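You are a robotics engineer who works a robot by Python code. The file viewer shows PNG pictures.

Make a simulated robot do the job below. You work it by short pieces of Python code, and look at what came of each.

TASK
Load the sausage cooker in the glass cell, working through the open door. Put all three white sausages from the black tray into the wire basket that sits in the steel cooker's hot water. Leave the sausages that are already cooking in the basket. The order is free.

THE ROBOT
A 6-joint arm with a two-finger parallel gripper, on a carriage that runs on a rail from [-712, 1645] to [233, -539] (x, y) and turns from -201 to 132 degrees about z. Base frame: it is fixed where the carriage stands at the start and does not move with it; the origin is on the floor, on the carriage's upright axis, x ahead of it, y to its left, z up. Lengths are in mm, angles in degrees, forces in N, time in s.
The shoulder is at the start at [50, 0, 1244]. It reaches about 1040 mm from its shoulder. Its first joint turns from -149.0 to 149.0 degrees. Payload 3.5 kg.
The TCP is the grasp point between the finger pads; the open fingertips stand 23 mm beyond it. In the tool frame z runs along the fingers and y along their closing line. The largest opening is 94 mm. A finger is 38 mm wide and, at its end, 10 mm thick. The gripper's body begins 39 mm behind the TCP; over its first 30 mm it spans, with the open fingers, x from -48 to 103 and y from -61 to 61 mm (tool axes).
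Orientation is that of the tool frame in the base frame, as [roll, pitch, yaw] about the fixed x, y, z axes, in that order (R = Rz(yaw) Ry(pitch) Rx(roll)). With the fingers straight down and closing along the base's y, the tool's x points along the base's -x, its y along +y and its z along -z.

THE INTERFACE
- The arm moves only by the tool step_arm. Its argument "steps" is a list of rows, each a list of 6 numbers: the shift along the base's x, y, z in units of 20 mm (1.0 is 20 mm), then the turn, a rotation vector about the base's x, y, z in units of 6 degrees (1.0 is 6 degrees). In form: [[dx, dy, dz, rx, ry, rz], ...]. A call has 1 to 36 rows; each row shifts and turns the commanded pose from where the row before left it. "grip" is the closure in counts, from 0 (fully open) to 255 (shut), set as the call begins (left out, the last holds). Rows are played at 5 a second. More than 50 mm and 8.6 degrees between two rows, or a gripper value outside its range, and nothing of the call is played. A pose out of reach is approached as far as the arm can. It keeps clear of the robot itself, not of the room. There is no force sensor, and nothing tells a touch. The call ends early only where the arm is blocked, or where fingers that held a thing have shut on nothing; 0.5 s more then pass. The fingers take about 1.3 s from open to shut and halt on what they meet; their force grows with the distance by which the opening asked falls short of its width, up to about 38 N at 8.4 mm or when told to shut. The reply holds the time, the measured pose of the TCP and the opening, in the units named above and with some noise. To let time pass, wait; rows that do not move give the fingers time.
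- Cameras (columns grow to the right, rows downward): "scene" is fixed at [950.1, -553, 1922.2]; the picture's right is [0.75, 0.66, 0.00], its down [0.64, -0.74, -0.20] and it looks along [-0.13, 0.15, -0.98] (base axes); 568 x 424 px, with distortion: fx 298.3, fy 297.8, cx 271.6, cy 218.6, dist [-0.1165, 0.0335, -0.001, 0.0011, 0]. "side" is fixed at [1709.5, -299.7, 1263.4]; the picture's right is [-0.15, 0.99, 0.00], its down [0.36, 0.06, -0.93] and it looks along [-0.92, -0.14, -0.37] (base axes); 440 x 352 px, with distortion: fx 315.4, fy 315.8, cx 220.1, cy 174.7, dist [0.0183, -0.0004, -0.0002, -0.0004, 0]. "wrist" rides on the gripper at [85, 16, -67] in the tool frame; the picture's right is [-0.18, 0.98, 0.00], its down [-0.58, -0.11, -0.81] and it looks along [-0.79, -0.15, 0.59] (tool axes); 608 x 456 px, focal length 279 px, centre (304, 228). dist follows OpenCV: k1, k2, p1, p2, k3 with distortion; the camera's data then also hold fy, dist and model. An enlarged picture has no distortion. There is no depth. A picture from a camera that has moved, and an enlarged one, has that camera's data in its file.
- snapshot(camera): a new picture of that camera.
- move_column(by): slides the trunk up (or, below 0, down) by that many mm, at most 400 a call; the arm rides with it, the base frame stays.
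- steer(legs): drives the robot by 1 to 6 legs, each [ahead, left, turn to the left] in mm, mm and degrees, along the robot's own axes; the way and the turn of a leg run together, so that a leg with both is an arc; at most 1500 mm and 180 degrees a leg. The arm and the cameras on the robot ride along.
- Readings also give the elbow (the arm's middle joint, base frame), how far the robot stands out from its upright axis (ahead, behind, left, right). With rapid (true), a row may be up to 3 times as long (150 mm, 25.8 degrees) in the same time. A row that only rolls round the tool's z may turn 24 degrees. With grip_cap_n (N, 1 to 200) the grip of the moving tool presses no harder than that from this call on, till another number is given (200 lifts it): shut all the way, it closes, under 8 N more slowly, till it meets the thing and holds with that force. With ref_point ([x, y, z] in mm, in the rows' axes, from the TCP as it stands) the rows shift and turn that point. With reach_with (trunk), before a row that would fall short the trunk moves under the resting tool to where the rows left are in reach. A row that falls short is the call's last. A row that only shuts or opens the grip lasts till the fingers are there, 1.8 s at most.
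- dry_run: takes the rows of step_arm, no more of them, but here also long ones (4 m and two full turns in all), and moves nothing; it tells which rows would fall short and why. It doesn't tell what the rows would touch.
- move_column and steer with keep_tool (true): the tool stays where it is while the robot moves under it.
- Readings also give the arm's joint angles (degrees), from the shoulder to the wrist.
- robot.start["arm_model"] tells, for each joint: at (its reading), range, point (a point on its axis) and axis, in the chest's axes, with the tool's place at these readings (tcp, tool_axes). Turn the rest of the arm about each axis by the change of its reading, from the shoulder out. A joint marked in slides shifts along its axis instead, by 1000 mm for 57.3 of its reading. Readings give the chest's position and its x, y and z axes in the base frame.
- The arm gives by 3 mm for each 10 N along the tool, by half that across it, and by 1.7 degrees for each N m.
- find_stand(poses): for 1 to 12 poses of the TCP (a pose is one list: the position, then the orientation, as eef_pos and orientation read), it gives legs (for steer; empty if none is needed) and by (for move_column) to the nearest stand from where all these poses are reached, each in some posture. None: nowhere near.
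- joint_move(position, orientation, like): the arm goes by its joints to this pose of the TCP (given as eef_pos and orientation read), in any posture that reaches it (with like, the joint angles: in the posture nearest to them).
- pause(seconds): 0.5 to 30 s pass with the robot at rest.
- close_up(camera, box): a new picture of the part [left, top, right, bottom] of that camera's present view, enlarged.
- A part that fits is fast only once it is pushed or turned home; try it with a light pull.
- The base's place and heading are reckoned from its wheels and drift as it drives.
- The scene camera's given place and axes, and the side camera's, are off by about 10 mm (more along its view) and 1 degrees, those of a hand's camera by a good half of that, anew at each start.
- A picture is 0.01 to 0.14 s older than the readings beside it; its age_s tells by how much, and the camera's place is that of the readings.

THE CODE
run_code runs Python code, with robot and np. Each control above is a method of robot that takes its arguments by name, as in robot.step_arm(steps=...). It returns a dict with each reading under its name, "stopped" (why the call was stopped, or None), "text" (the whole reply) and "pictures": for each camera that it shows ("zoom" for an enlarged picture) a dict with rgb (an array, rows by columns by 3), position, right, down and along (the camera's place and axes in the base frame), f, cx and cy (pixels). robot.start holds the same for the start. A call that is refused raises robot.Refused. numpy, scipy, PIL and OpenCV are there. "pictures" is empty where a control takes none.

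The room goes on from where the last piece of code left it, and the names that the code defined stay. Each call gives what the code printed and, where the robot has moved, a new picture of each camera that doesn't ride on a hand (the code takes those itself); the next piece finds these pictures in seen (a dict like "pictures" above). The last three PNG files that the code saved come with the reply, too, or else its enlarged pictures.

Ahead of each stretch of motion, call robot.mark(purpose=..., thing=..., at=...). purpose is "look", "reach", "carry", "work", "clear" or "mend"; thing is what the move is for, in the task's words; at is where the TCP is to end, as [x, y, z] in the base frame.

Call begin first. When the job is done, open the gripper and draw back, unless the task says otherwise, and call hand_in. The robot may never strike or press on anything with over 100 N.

Request:
begin()

```text
The code runs in /workdir/runs/start0.
time_s: 0.0
eef_pos: [416.0, -310.9, 1070.2]
orientation: [-180.0, 0.0, -180.0]
width: 94.2
joint angles: [40.4, 0.0, 2.3, 2.3, 0.0, -90.0, -40.4]
elbow: [341.5, -245.3, 1243.2]
trunk travel left (down, up): [-769.0, 201.0]
robot x, y, heading: [1.1, 0.4, 0.3]
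stands out: [468.0, 907.0, 1886.0, 780.0]
chest position: [0.1, 1.1, 1243.8]
chest axes: [[1.0, 0.0, 0.0], [0.0, 1.0, 0.0], [0.0, 0.0, 1.0]]
at 0 s; pictures: scene, side
```

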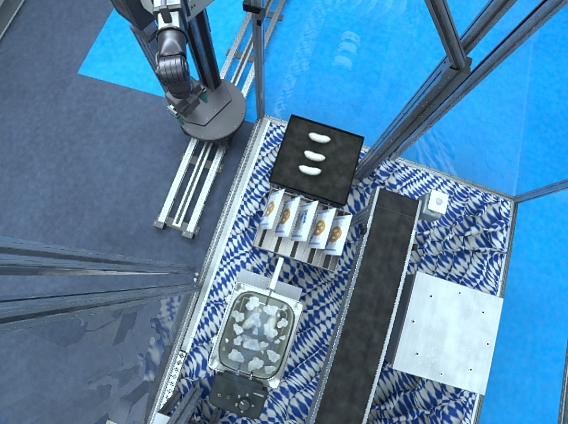

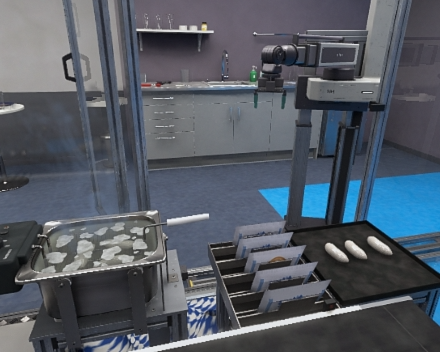

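```python
import json
from PIL import Image
s=robot.start
for k,v in s.items():
    if k not in('pictures',): print(k, v)
for k,p in s['pictures'].items():
    print(k,{a:b for a,b in p.items() if a!='rgb'})
r=robot.close_up(camera='scene',box=[255,100,385,220]); z1=r['pictures']['zoom']
r=robot.close_up(camera='scene',box=[190,250,330,424]); z2=r['pictures']['zoom']
r=robot.snapshot(camera='wrist'); w0=r['pictures']['wrist']
print({a:b for a,b in z1.items() if a!='rgb'}, z1['rgb'].shape)
print({a:b for a,b in w0.items() if a!='rgb'})
Image.fromarray(z1['rgb']).save('z1.png');Image.fromarray(z2['rgb']).save('z2.png');Image.fromarray(w0['rgb']).save('w0.png')
```

```text
stopped None
text time_s: 0.0
eef_pos: [416.0, -310.9, 1070.2]
orientation: [-180.0, 0.0, -180.0]
width: 94.2
joint angles: [40.4, 0.0, 2.3, 2.3, 0.0, -90.0, -40.4]
elbow: [341.5, -245.3, 1243.2]
trunk travel left (down, up): [-769.0, 201.0]
robot x, y, heading: [1.1, 0.4, 0.3]
stands out: [468.0, 907.0, 1886.0, 780.0]
chest position: [0.1, 1.1, 1243.8]
chest axes: [[1.0, 0.0, 0.0], [0.0, 1.0, 0.0], [0.0, 0.0, 1.0]]
time_s 0.0
eef_pos [416.0, -310.9, 1070.2]
orientation [-180.0, 0.0, -180.0]
width 94.2
joint angles [40.4, 0.0, 2.3, 2.3, 0.0, -90.0, -40.4]
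elbow [341.5, -245.3, 1243.2]
trunk travel left (down, up) [-769.0, 201.0]
robot x, y, heading [1.1, 0.4, 0.3]
stands out [468.0, 907.0, 1886.0, 780.0]
chest position [0.1, 1.1, 1243.8]
chest axes [[1.0, 0.0, 0.0], [0.0, 1.0, 0.0], [0.0, 0.0, 1.0]]
arm_model {'at': [40.4, 0.0, 2.31, 2.31, 0.0, -89.99, -40.41], 'range': [[-147.0, 147.0], [0.0, 0.0], [0.0, 14.0], [0.0, 14.0], [-164.0, 164.0], [-115.0, 115.0], [-172.0, 172.0]], 'point': [[50.0, 0.0, -110.0], [50.0, 0.0, 0.0], [293.9, -207.6, 0.0], [339.7, -246.6, 0.0], [339.7, -246.6, 0.0], [415.9, -311.4, 0.0], [415.9, -311.4, -65.0]], 'axis': [[0.0, 0.0, -1.0], [0.0, 0.0, 0.0], [0.7615, -0.6482, 0.0], [0.7615, -0.6482, 0.0], [0.7615, -0.6482, 0.0], [-0.6482, -0.7615, 0.0], [0.0001, 0.0, -1.0]], 'slides': [False, False, True, True, False, False, False], 'tcp': [415.9, -311.4, -172.0], 'tool_axes': [[-1.0, -0.0001, -0.0001], [-0.0001, 1.0, 0.0], [0.0001, 0.0, -1.0]]}
scene {'position': array([ 950.1, -553. , 1922.2]), 'right': array([0.7539, 0.657 , 0.    ]), 'down': array([ 0.6442, -0.7391, -0.1969]), 'along': array([-0.1294,  0.1484, -0.9804]), 'f': 298.3, 'cx': 271.6, 'cy': 218.6, 'fy': 297.8, 'dist': array([-0.1165,  0.0335, -0.001 ,  0.0011,  0.    ]), 'model': 'radial', 'age_s': 0.116}
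wrist {'position': array([ 331.6, -296.5, 1138.2]), 'right': array([0.1841, 0.9829, 0.0011]), 'down': array([ 0.5813, -0.1098,  0.8062]), 'along': array([ 0.7925, -0.1478, -0.5916]), 'f': 279.0, 'cx': 304.0, 'cy': 228.0, 'age_s': 0.095}
side {'position': array([1709.5, -299.7, 1263.4]), 'right': array([-0.1548,  0.9879,  0.    ]), 'down': array([ 0.3635,  0.057 , -0.9299]), 'along': array([-0.9187, -0.144 , -0.3679]), 'f': 315.4, 'cx': 220.1, 'cy': 174.7, 'fy': 315.8, 'dist': array([ 0.0183, -0.0004, -0.0002, -0.0004,  0.    ]), 'model': 'radial', 'age_s': 0.121}
{'position': array([ 950.1, -553. , 1922.2]), 'right': array([0.7539, 0.657 , 0.    ]), 'down': array([ 0.6442, -0.7391, -0.1969]), 'along': array([-0.1294,  0.1484, -0.9804]), 'f': 1011.6, 'cx': 114.2, 'cy': 416.1, 'age_s': 0.116} (421, 568, 3)
{'position': array([ 331.6, -296.5, 1138.2]), 'right': array([0.1841, 0.9829, 0.0011]), 'down': array([ 0.5813, -0.1098,  0.8062]), 'along': array([ 0.7925, -0.1478, -0.5916]), 'f': 279.0, 'cx': 304.0, 'cy': 228.0, 'age_s': 0.095}
at 0 s; pictures: z1.png, z2.png, w0.png
```

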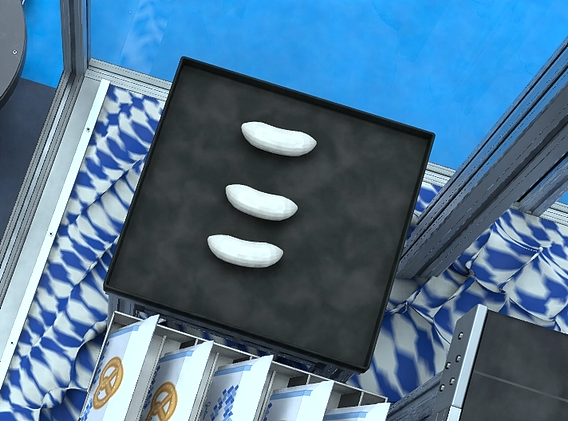

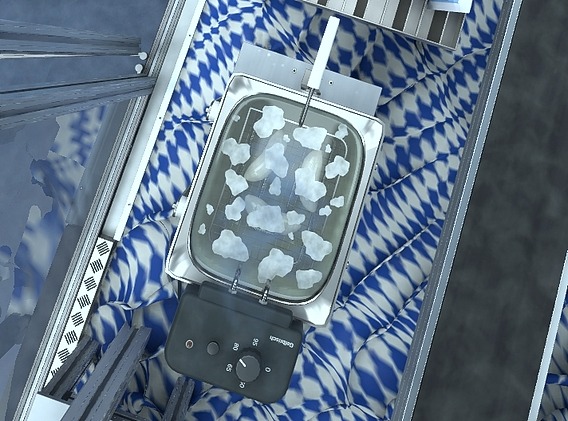

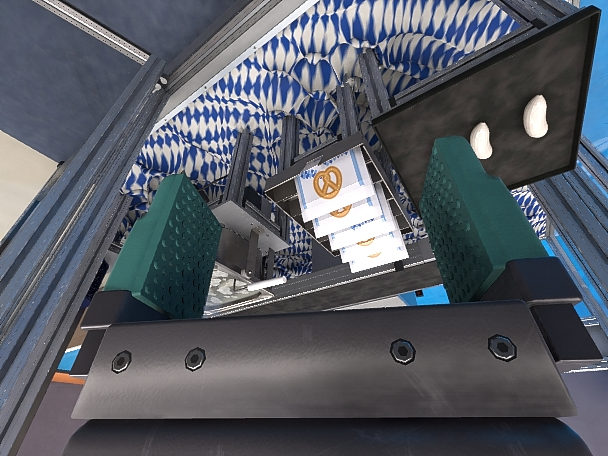

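```python
def zoom(cam,box,name=None):
    r=robot.close_up(camera=cam,box=box); z=r['pictures']['zoom']
    if name: Image.fromarray(z['rgb']).resize((z['rgb'].shape[1]*2,z['rgb'].shape[0]*2),Image.LANCZOS).save(name)
    print(name,z['rgb'].shape,z['f'],z['cx'],z['cy'])
    return z
z3=zoom('side',[280,200,440,328],'z3.png')
z4=zoom('side',[0,180,220,352],'z4.png')
z5=zoom('scene',[205,275,315,385],'z5.png')
```

```text
z3.png (351, 440, 3) 868.4 -162.6 -69.1
z4.png (351, 440, 3) 636.8 440.1 -7.5
z5.png (421, 568, 3) 1069.9 328.2 -203.7
at 0 s; pictures: z3.png, z4.png, z5.png
```

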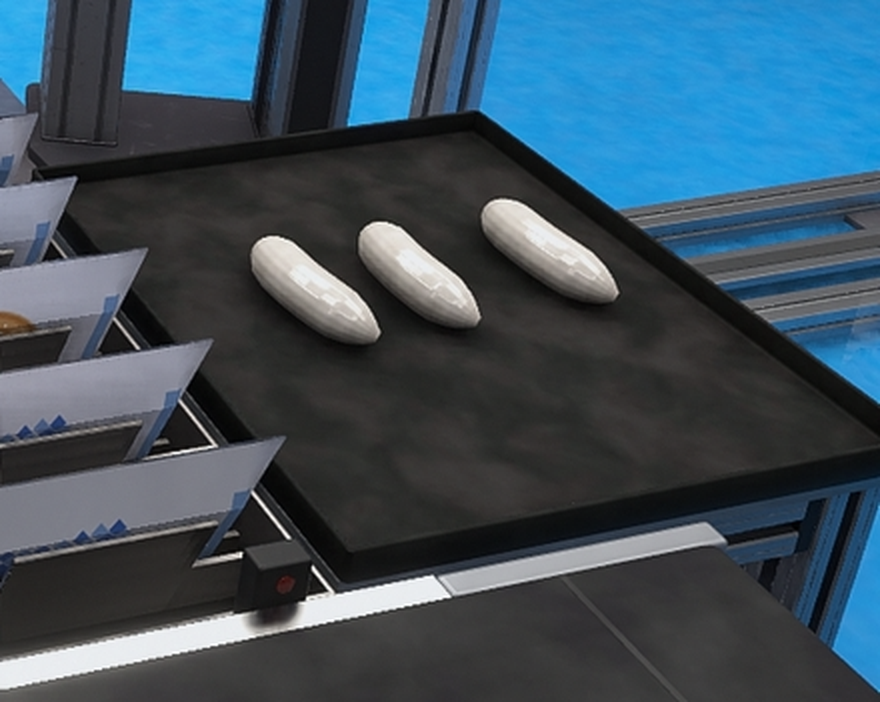

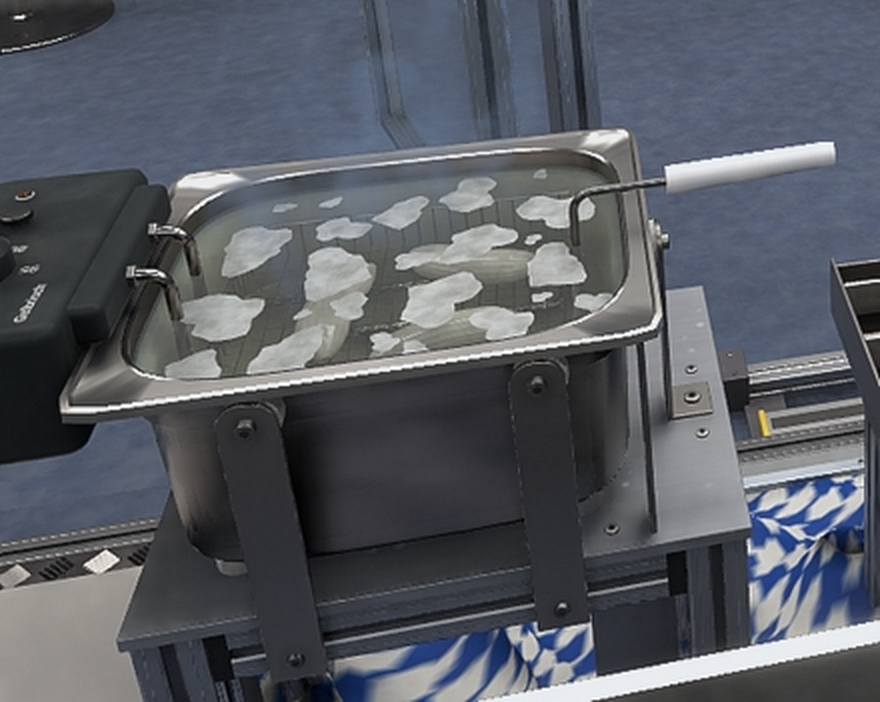

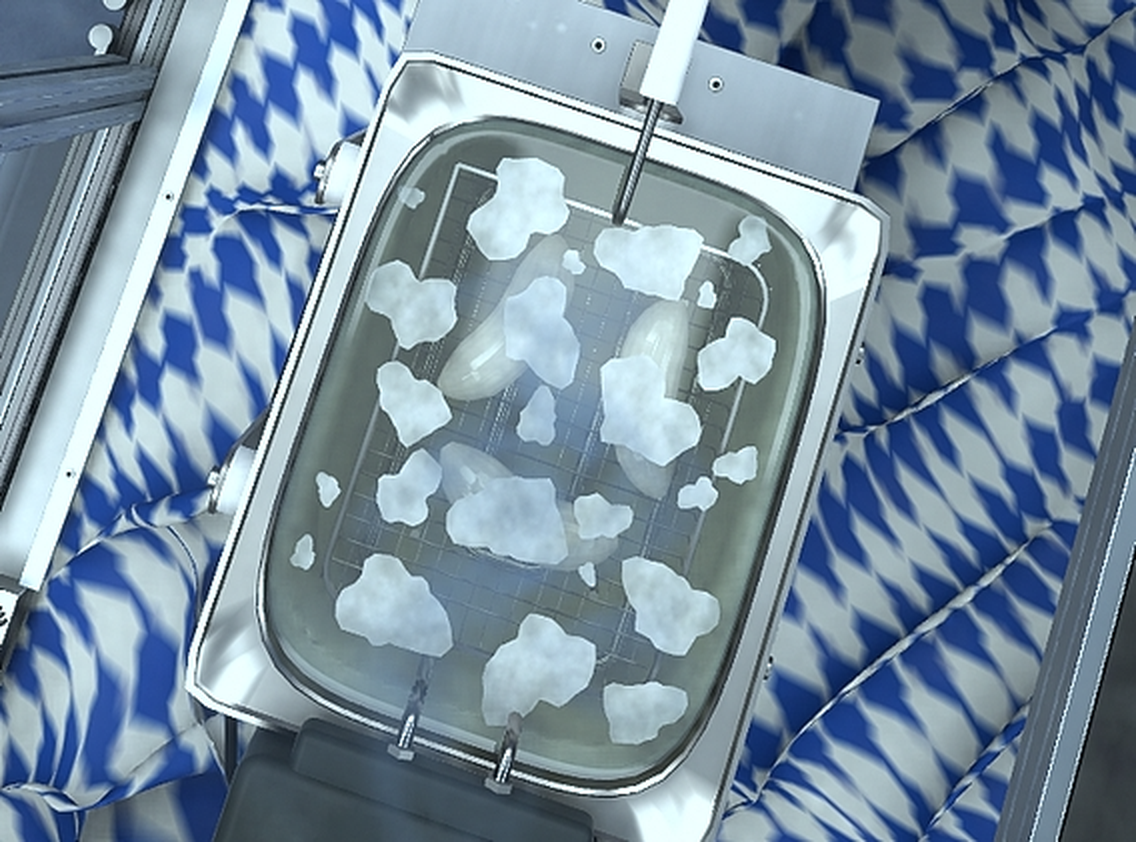

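```python
import cv2
def ray(p,u,v):
    if 'dist' in p:
        K=np.array([[p['f'],0,p['cx']],[0,p.get('fy',p['f']),p['cy']],[0,0,1.]])
        x,y=cv2.undistortPoints(np.array([[[u,v]]],float),K,np.array(p['dist'],float))[0,0]
    else:
        x=(u-p['cx'])/p['f'];y=(v-p['cy'])/p['f']
    d=np.array(p['along'])+x*np.array(p['right'])+y*np.array(p['down'])
    return np.array(p['position'],float),d/np.linalg.norm(d)
def tri(*obs):
    A=np.zeros((3,3));b=np.zeros(3);R=[ray(*o) for o in obs]
    for o,d in R:
        M=np.eye(3)-np.outer(d,d);A+=M;b+=M@o
    X=np.linalg.solve(A,b)
    return X.round(1),[round(float(np.linalg.norm(np.cross(X-o,d))),1) for o,d in R]
def onz(p,u,v,z):
    o,d=ray(p,u,v);return (o+d*(z-o[2])/d[2]).round(1)
def proj(p,X):
    X=np.array(X,float)-p['position'];c=np.array([X@p['right'],X@p['down'],X@p['along']])
    if 'dist' in p:
        K=np.array([[p['f'],0,p['cx']],[0,p.get('fy',p['f']),p['cy']],[0,0,1.]])
        return cv2.projectPoints(c[None],np.zeros(3),np.zeros(3),K,np.array(p['dist'],float))[0][0,0]
    return np.array([p['cx']+p['f']*c[0]/c[2],p['cy']+p['f']*c[1]/c[2]])
sc0=s['pictures']['scene'];sd0=s['pictures']['side']
print('tray')
print(tri((z1,182,57),(z3,478/2,112/2)), tri((z1,182,57),(z3,478/2,112/2),(w0,600,7)))
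print(tri((z1,104,288),(z3,35/2,170/2)), tri((z1,104,288),(z3,35/2,170/2),(w0,372,121)))
print(tri((z1,367,372),(z3,348/2,555/2)))
print(tri((z1,435,133),(w0,575,168)))
print('saus')
for a,b in [((208,239),(262,242)),((283,254),(380,337)),((226,189),(372,227)),((298,207),(480,320)),((242,126),(493,203)),((317,143),(618,297))]:
    print(tri((z1,*a),(z3,b[0]/2,b[1]/2)))
print('cooker')
for a,b in [((405,55),(630,128)),((885,208),(660,335)),((188,690),(178,178)),((655,98),(666,180)),((620,222),(575,243)),((402,752),(153,230)),((500,787),(132,274))]:
    print(tri((z5,a[0]/2,a[1]/2),(z4,b[0]/2,b[1]/2)))
Image.fromarray(sc0['rgb']).resize((1136,848),Image.LANCZOS).save('sc.png')
Image.fromarray(sd0['rgb']).resize((1100,880),Image.LANCZOS).save('sd.png')
Image.fromarray(w0['rgb']).resize((1216,912),Image.LANCZOS).save('w.png')
```

```text
tray
(array([509.5, 105.1, 618.9]), [6.4, 6.4]) (array([532.9,  94.1, 642.6]), [17.0, 10.7, 10.6])
(array([ 652.1, -223.9,  624.8]), [9.3, 9.3]) (array([ 664.1, -225.3,  639.2]), [13.9, 9.9, 7.0])
(array([991.5, -82.8, 623.8]), [9.0, 9.0])
(array([853.6, 213.8, 666.6]), [1.8, 1.8])
saus
(array([712.9, -80. , 622.1]), [7.1, 7.1])
(array([803.5, -27.6, 621.3]), [8.6, 8.6])
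(array([685. ,  -7.3, 622.4]), [7.8, 7.8])
(array([776.3,  37. , 621.2]), [7.0, 7.0])
(array([641.9,  79.2, 621.9]), [7.5, 7.5])
(array([736.5, 128.2, 619.6]), [6.6, 6.6])
cooker
(array([ 859.7, -642.3,  788.6]), [9.3, 9.3])
(array([1097.7, -539. ,  780.2]), [7.8, 7.8])
(array([ 984.8, -940.1,  789.4]), [5.7, 5.7])
(array([ 971.5, -574.1,  812.2]), [8.1, 8.1])
(array([ 999.2, -633.7,  773. ]), [8.6, 8.6])
(array([1079.6, -885.2,  810.1]), [6.3, 6.3])
(array([1125.2, -866. ,  808.9]), [6.5, 6.5])
at 0 s; pictures: sc.png, sd.png, w.png
```

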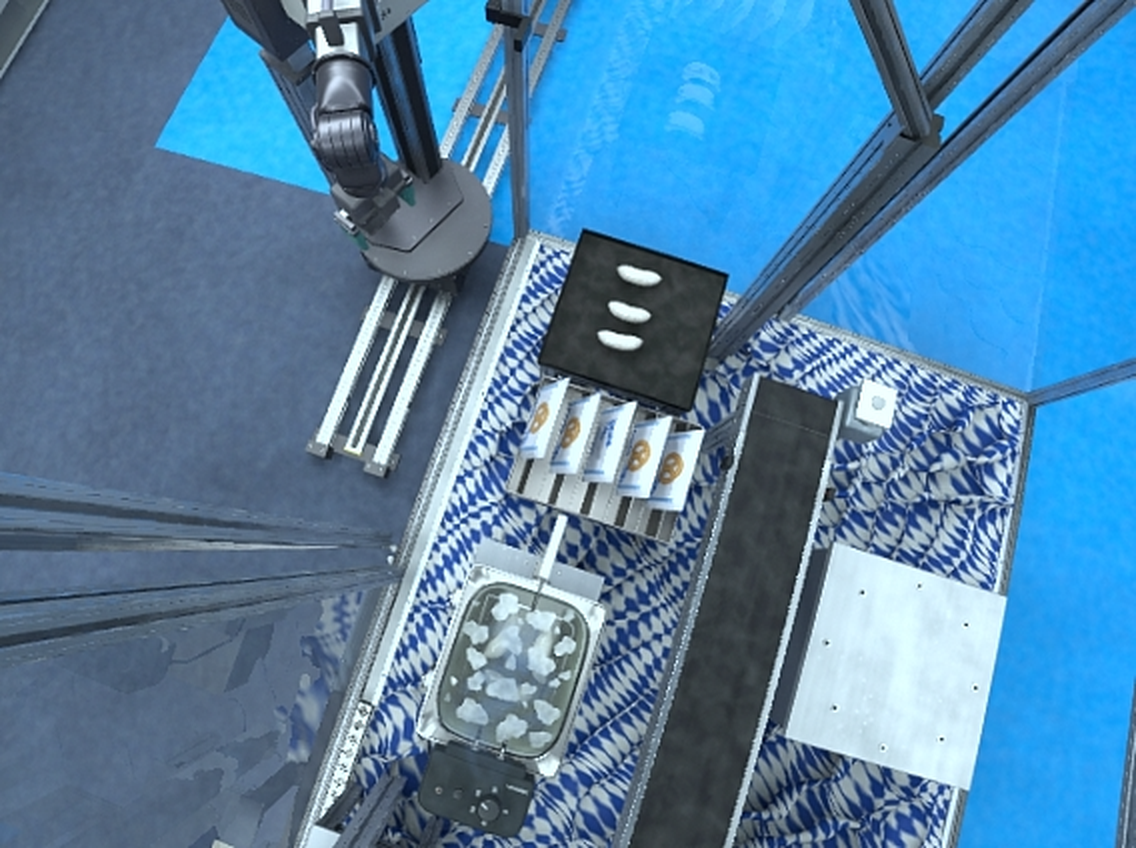

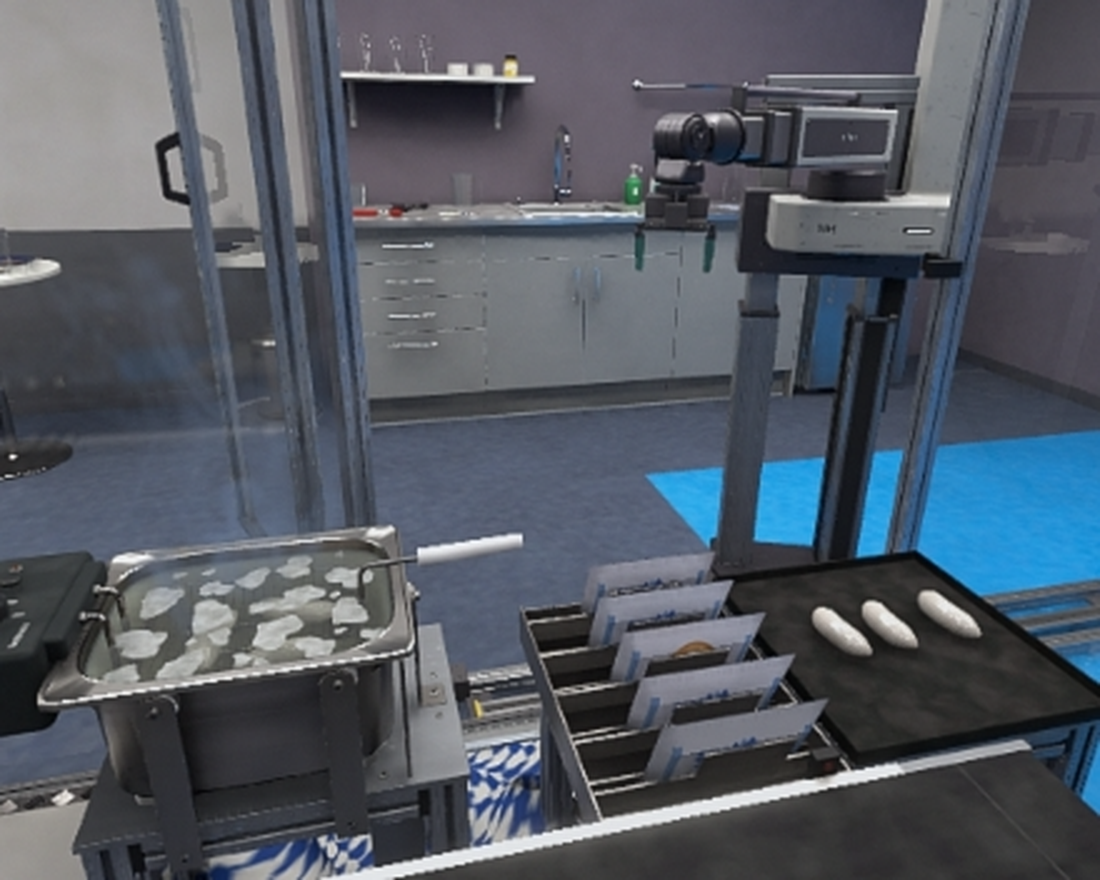

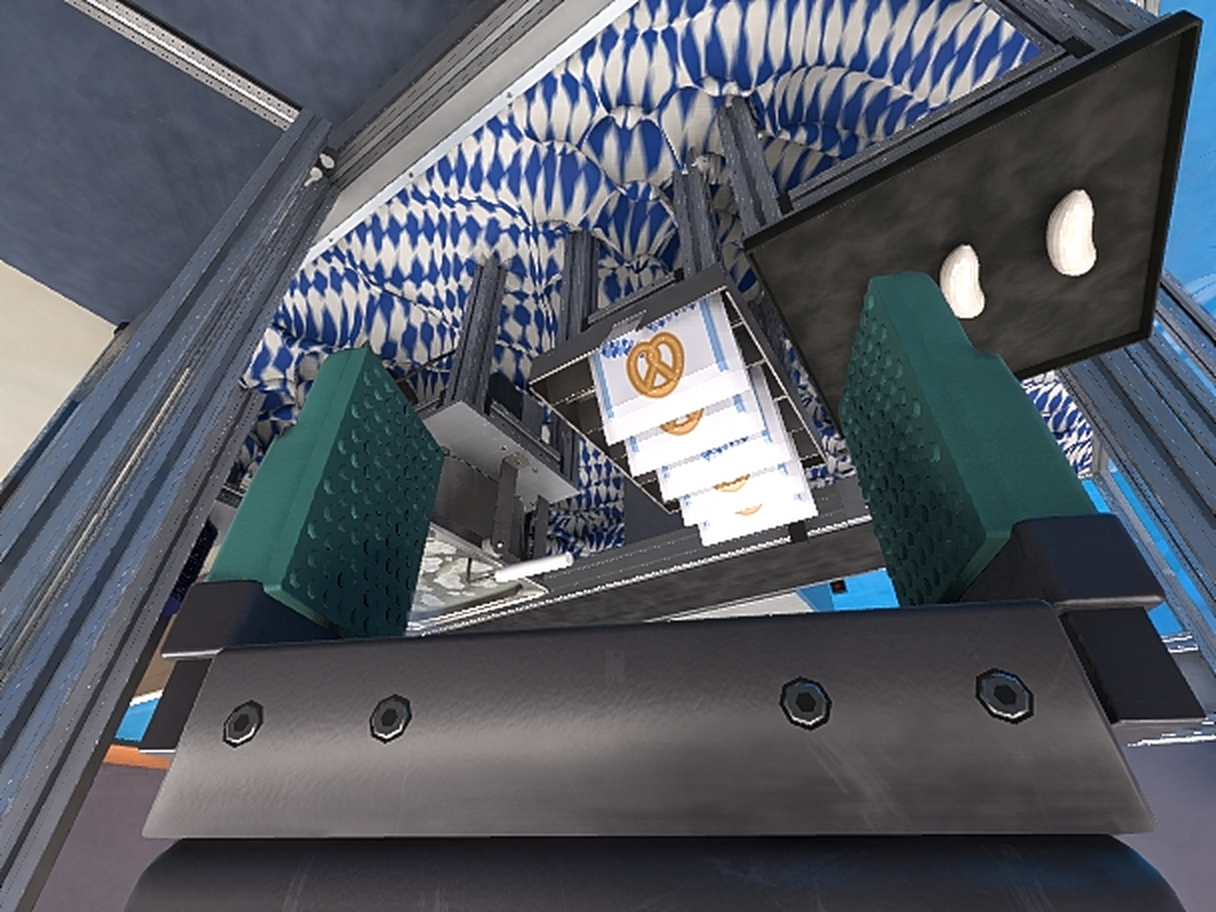

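```python
tdir=np.array([945,-2184.]);tdir/=np.linalg.norm(tdir);ndir=np.array([-tdir[1],tdir[0]])
def nt(X): return np.array([np.dot(X[:2],ndir),np.dot(X[:2],tdir)]).round(0)
print(tdir,ndir)
for nm,uv in [('leftpost foot',(522,235)),('right post foot',(397,550)),('right post foot2',(392,575)),('front edge',(300,845)),('railend',(350,460)),('back corner',(1030,400)),('base',(425,218))]:
    for z in (0,50,100):
        X=onz(sc0,uv[0]/2,uv[1]/2,z);print(nm,z,X,nt(X))
print(tri((sc0,393/2,549/2),(w0,327/2,160/2)))
r=robot.dry_run(steps=[[0,0,-2,0,0,0]]*8);print(r['text'])
r=robot.dry_run(steps=[[17,12.8,-22,0,0,0]]);print(r['text'])
r=robot.find_stand(poses=[[758,-54,625,180,0,-150],[689,104,625,180,0,-150],[1040,-740,830,180,0,-157]]);print(r['text'] if isinstance(r,dict) and 'text' in r else r)
```

```text
[ 0.39711207 -0.91777012] [0.91777012 0.39711207]
leftpost foot 0 [153.8 244.7   0. ] [ 238. -164.]
leftpost foot 50 [174.5 223.9  50. ] [ 249. -136.]
leftpost foot 100 [195.2 203.2 100. ] [ 260. -109.]
right post foot 0 [ 585.9 -848.3    0. ] [ 201. 1011.]
right post foot 50 [ 595.3 -840.6   50. ] [ 213. 1008.]
right post foot 100 [ 604.8 -832.9  100. ] [ 224. 1005.]
right post foot2 0 [ 627.9 -916.8    0. ] [ 212. 1091.]
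right post foot2 50 [ 636.3 -907.4   50. ] [ 224. 1085.]
right post foot2 100 [ 644.7 -897.9  100. ] [ 235. 1080.]
front edge 0 [  974.5 -1722.7     0. ] [ 210. 1968.]
front edge 50 [  973.9 -1692.3    50. ] [ 222. 1940.]
front edge 100 [  973.2 -1661.9   100. ] [ 233. 1912.]
railend 0 [ 265.7 -739.8    0. ] [-50. 784.]
railend 50 [ 283.5 -734.9   50. ] [-32. 787.]
railend 100 [ 301.3 -730.1  100. ] [-13. 790.]
back corner 0 [1918.   980.4    0. ] [2150. -138.]
back corner 50 [1892.8  940.6   50. ] [2111. -112.]
back corner 100 [1867.7  900.7  100. ] [2072.  -85.]
base 0 [-160.3   67.9    0. ] [-120. -126.]
base 50 [-131.4   51.8   50. ] [-100. -100.]
base 100 [-102.6   35.6  100. ] [-80. -73.]
(array([ 644. , -792.4,  301.9]), [17.9, 17.9])
would fall short: row 1, 2, 3, 4, 5, 6, 7, 8 (row 1: the arm can't take that pose from this posture; short by 40.0 mm and 0.0 degrees; no clear posture reaches the last pose from here; with reach_with the robot looks for a place from which the rows are in reach)
would fall short: row 1 (row 1: the arm can't take that pose from this posture; short by 611.0 mm and 0.0 degrees; no clear posture reaches the last pose from here; with reach_with the robot looks for a place from which the rows are in reach)
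legs: None
by: None
at 0 s; pictures: scene, side
```

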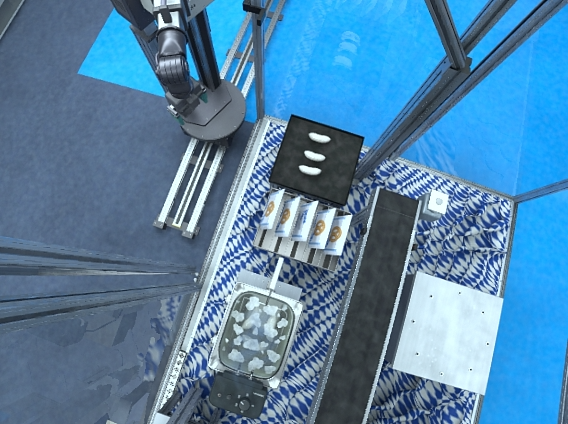

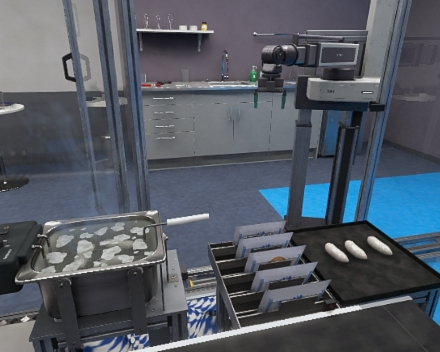

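```python
z6=zoom('side',[230,0,440,168],'z6.png')
z7=zoom('scene',[100,0,300,150],'z7.png')
z8=zoom('scene',[0,190,260,424],'z8.png')
```

```text
z6.png (351, 440, 3) 662.8 -19.8 364.5
z7.png (421, 568, 3) 740.2 479.9 592.6
z8.png (421, 568, 3) 480.8 532.2 49.8
at 0 s; pictures: z6.png, z7.png, z8.png
```

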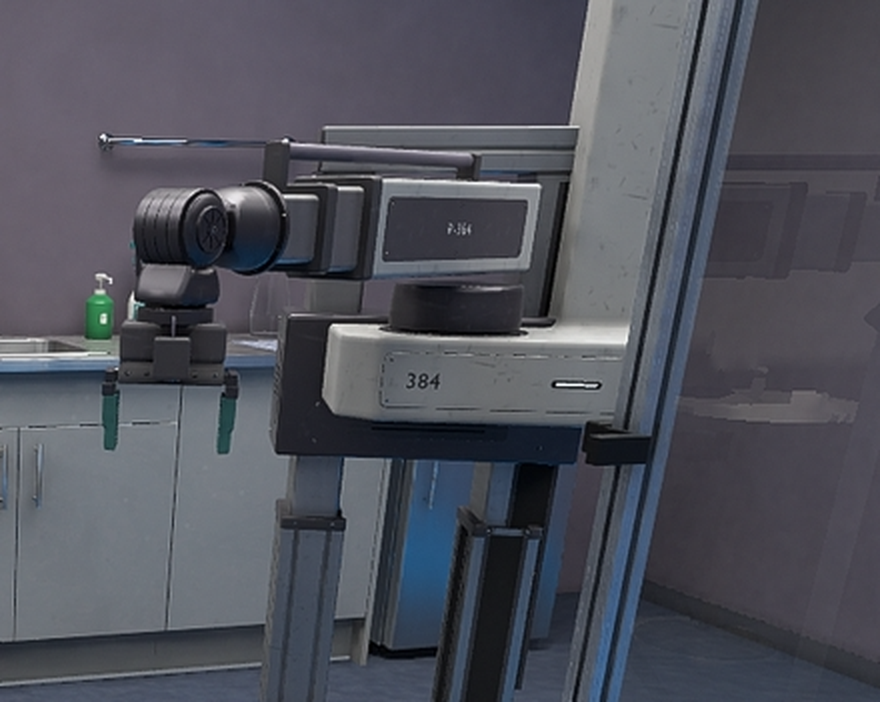

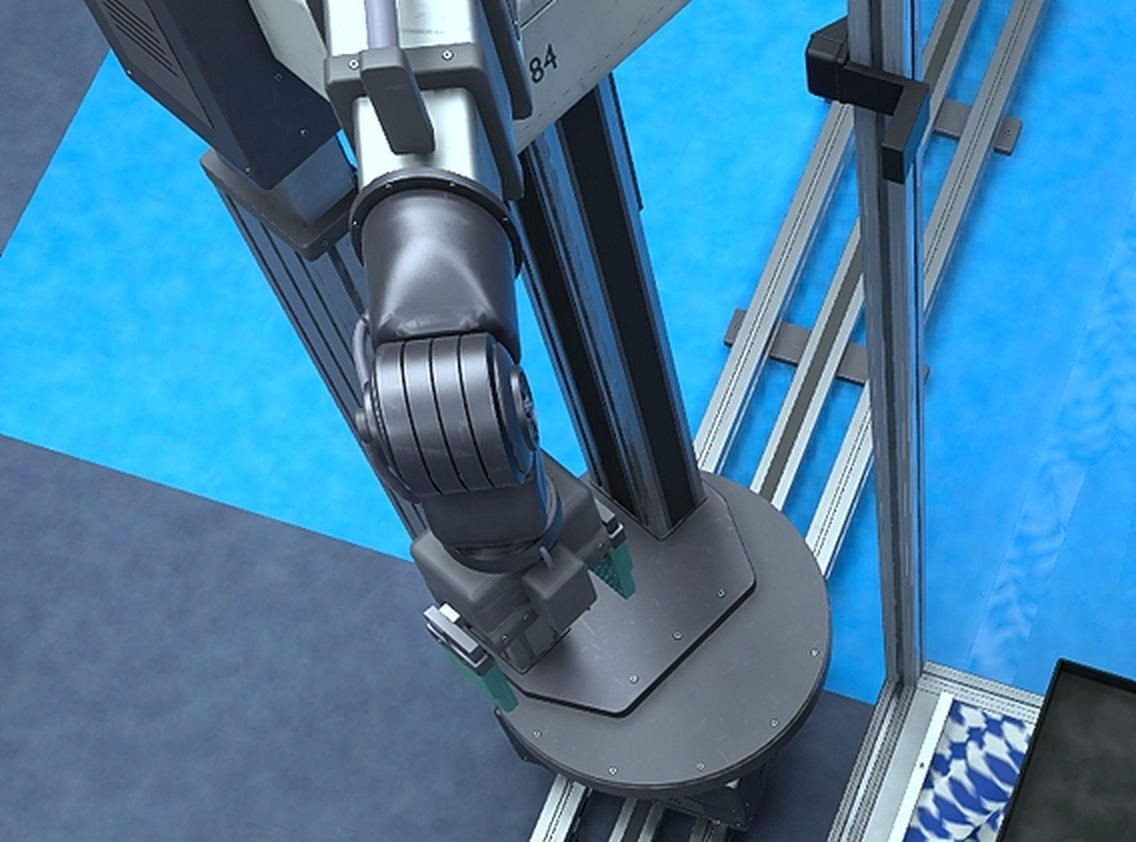

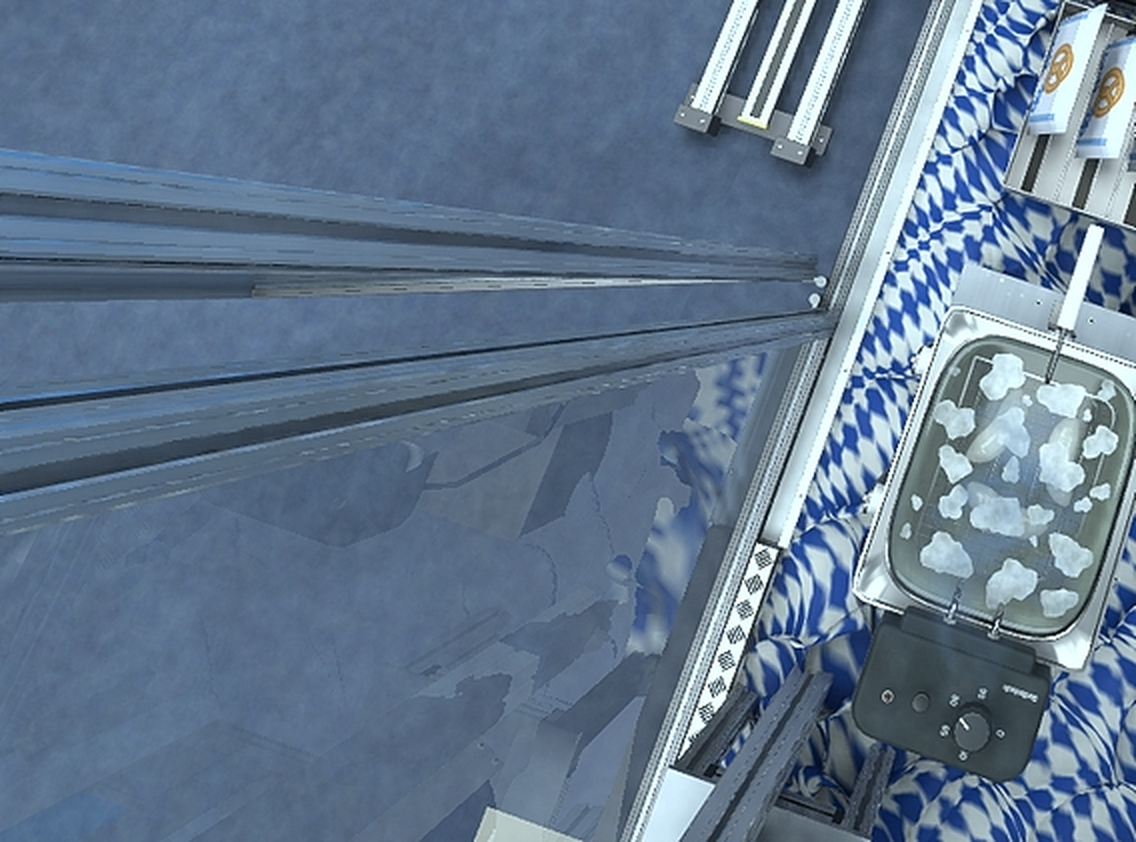

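```python
from scipy.optimize import least_squares
from scipy.spatial.transform import Rotation as Rot
zw1=zoom('wrist',[360,0,608,186],'zw1.png')
zw2=zoom('wrist',[190,120,430,320],'zw2.png')
z9=zoom('side',[150,190,350,350],'z9.png')
for X in ([416,-363,1047],[416,-259,1047]):
    print(proj(z6,X)*2,proj(z7,X)*2,proj(w0,X)*2)
```

```text
zw1.png (456, 608, 3) 684.0 -137.3 559.0
zw2.png (456, 608, 3) 636.1 290.3 246.2
z9.png (351, 440, 3) 695.5 154.2 -33.5
[103.33277649 446.07663628] [529.28284146 701.46811525] [394.80413596 382.71282613]
[212.94040637 448.94576054] [640.32374472 591.94134932] [861.09479748 317.67788978]
at 0 s; pictures: zw1.png, zw2.png, z9.png
```

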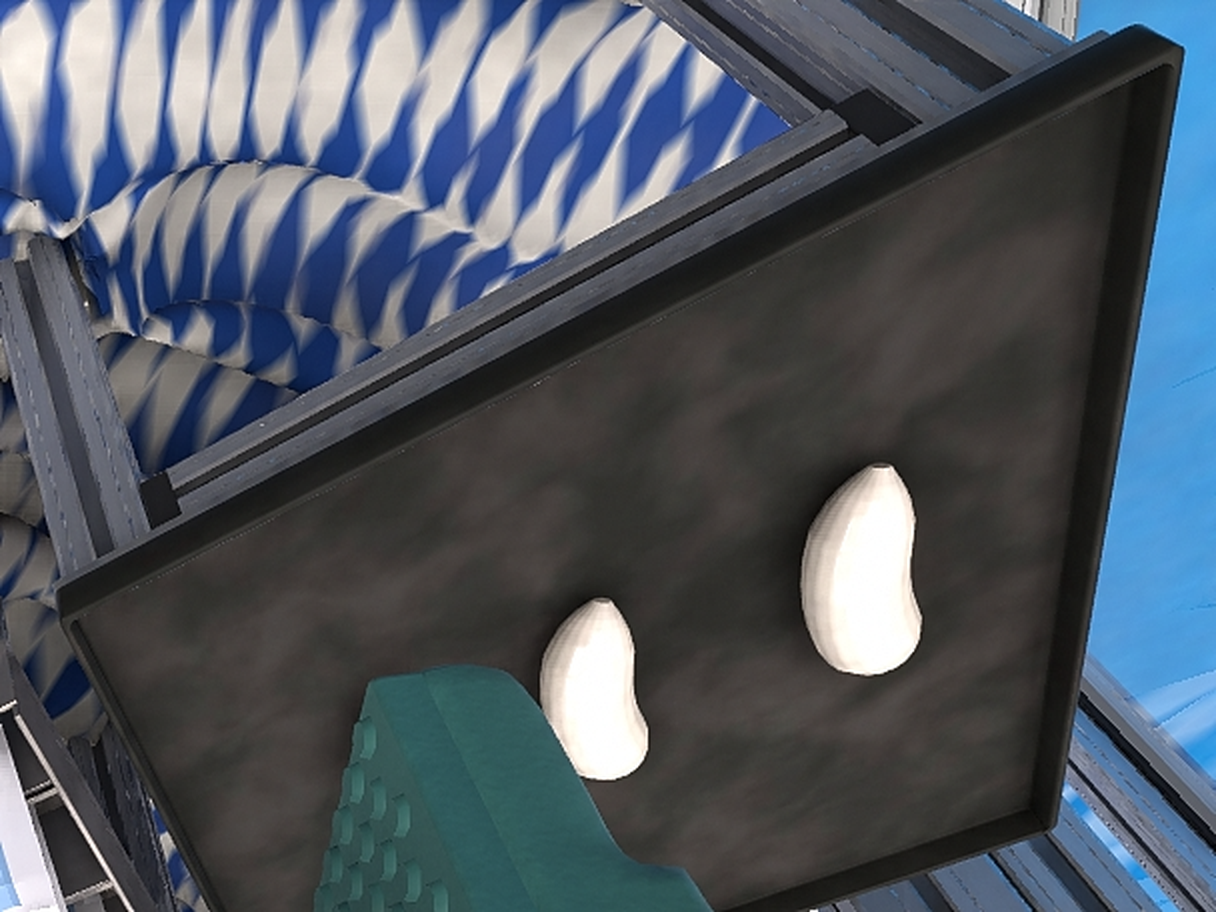

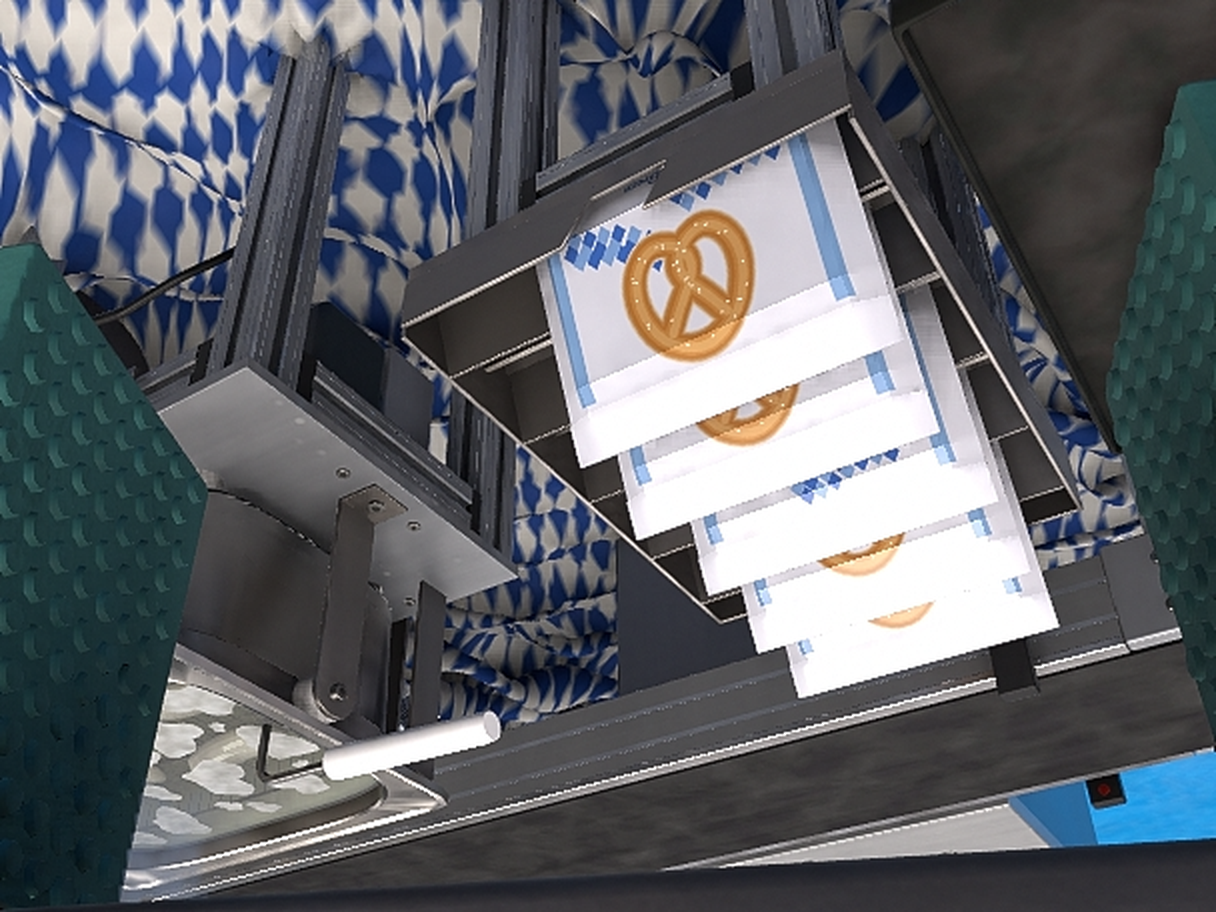

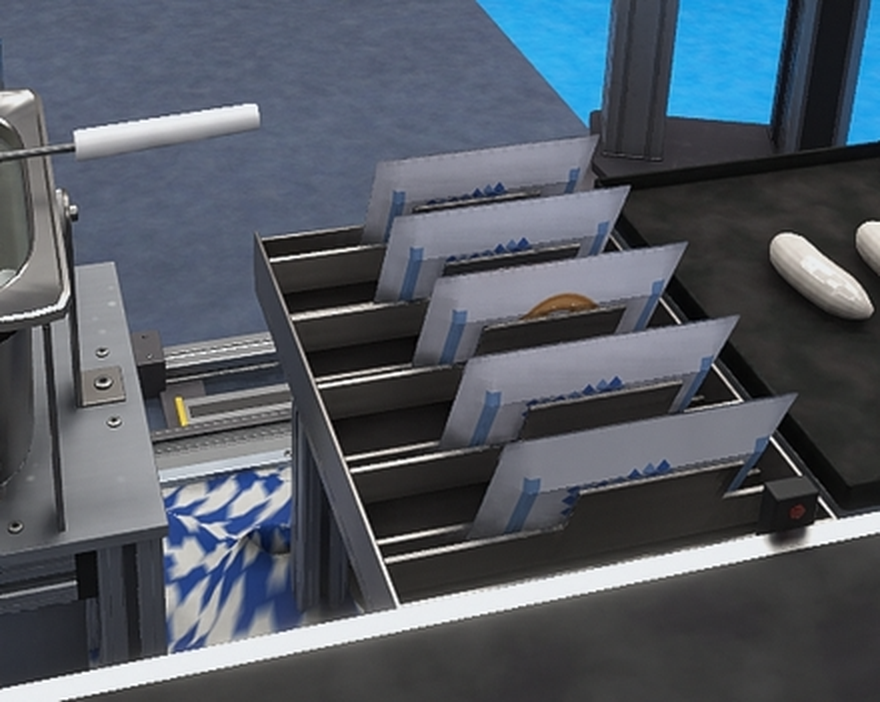

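```python
z10=zoom('scene',[225,175,365,305],'z10.png')
z11=zoom('scene',[262,108,372,210],'z11.png')
```

```text
z10.png (421, 568, 3) 946.5 207.6 140.3
z11.png (421, 568, 3) 1194.5 97.2 455.7
at 0 s; pictures: z10.png, z11.png
```

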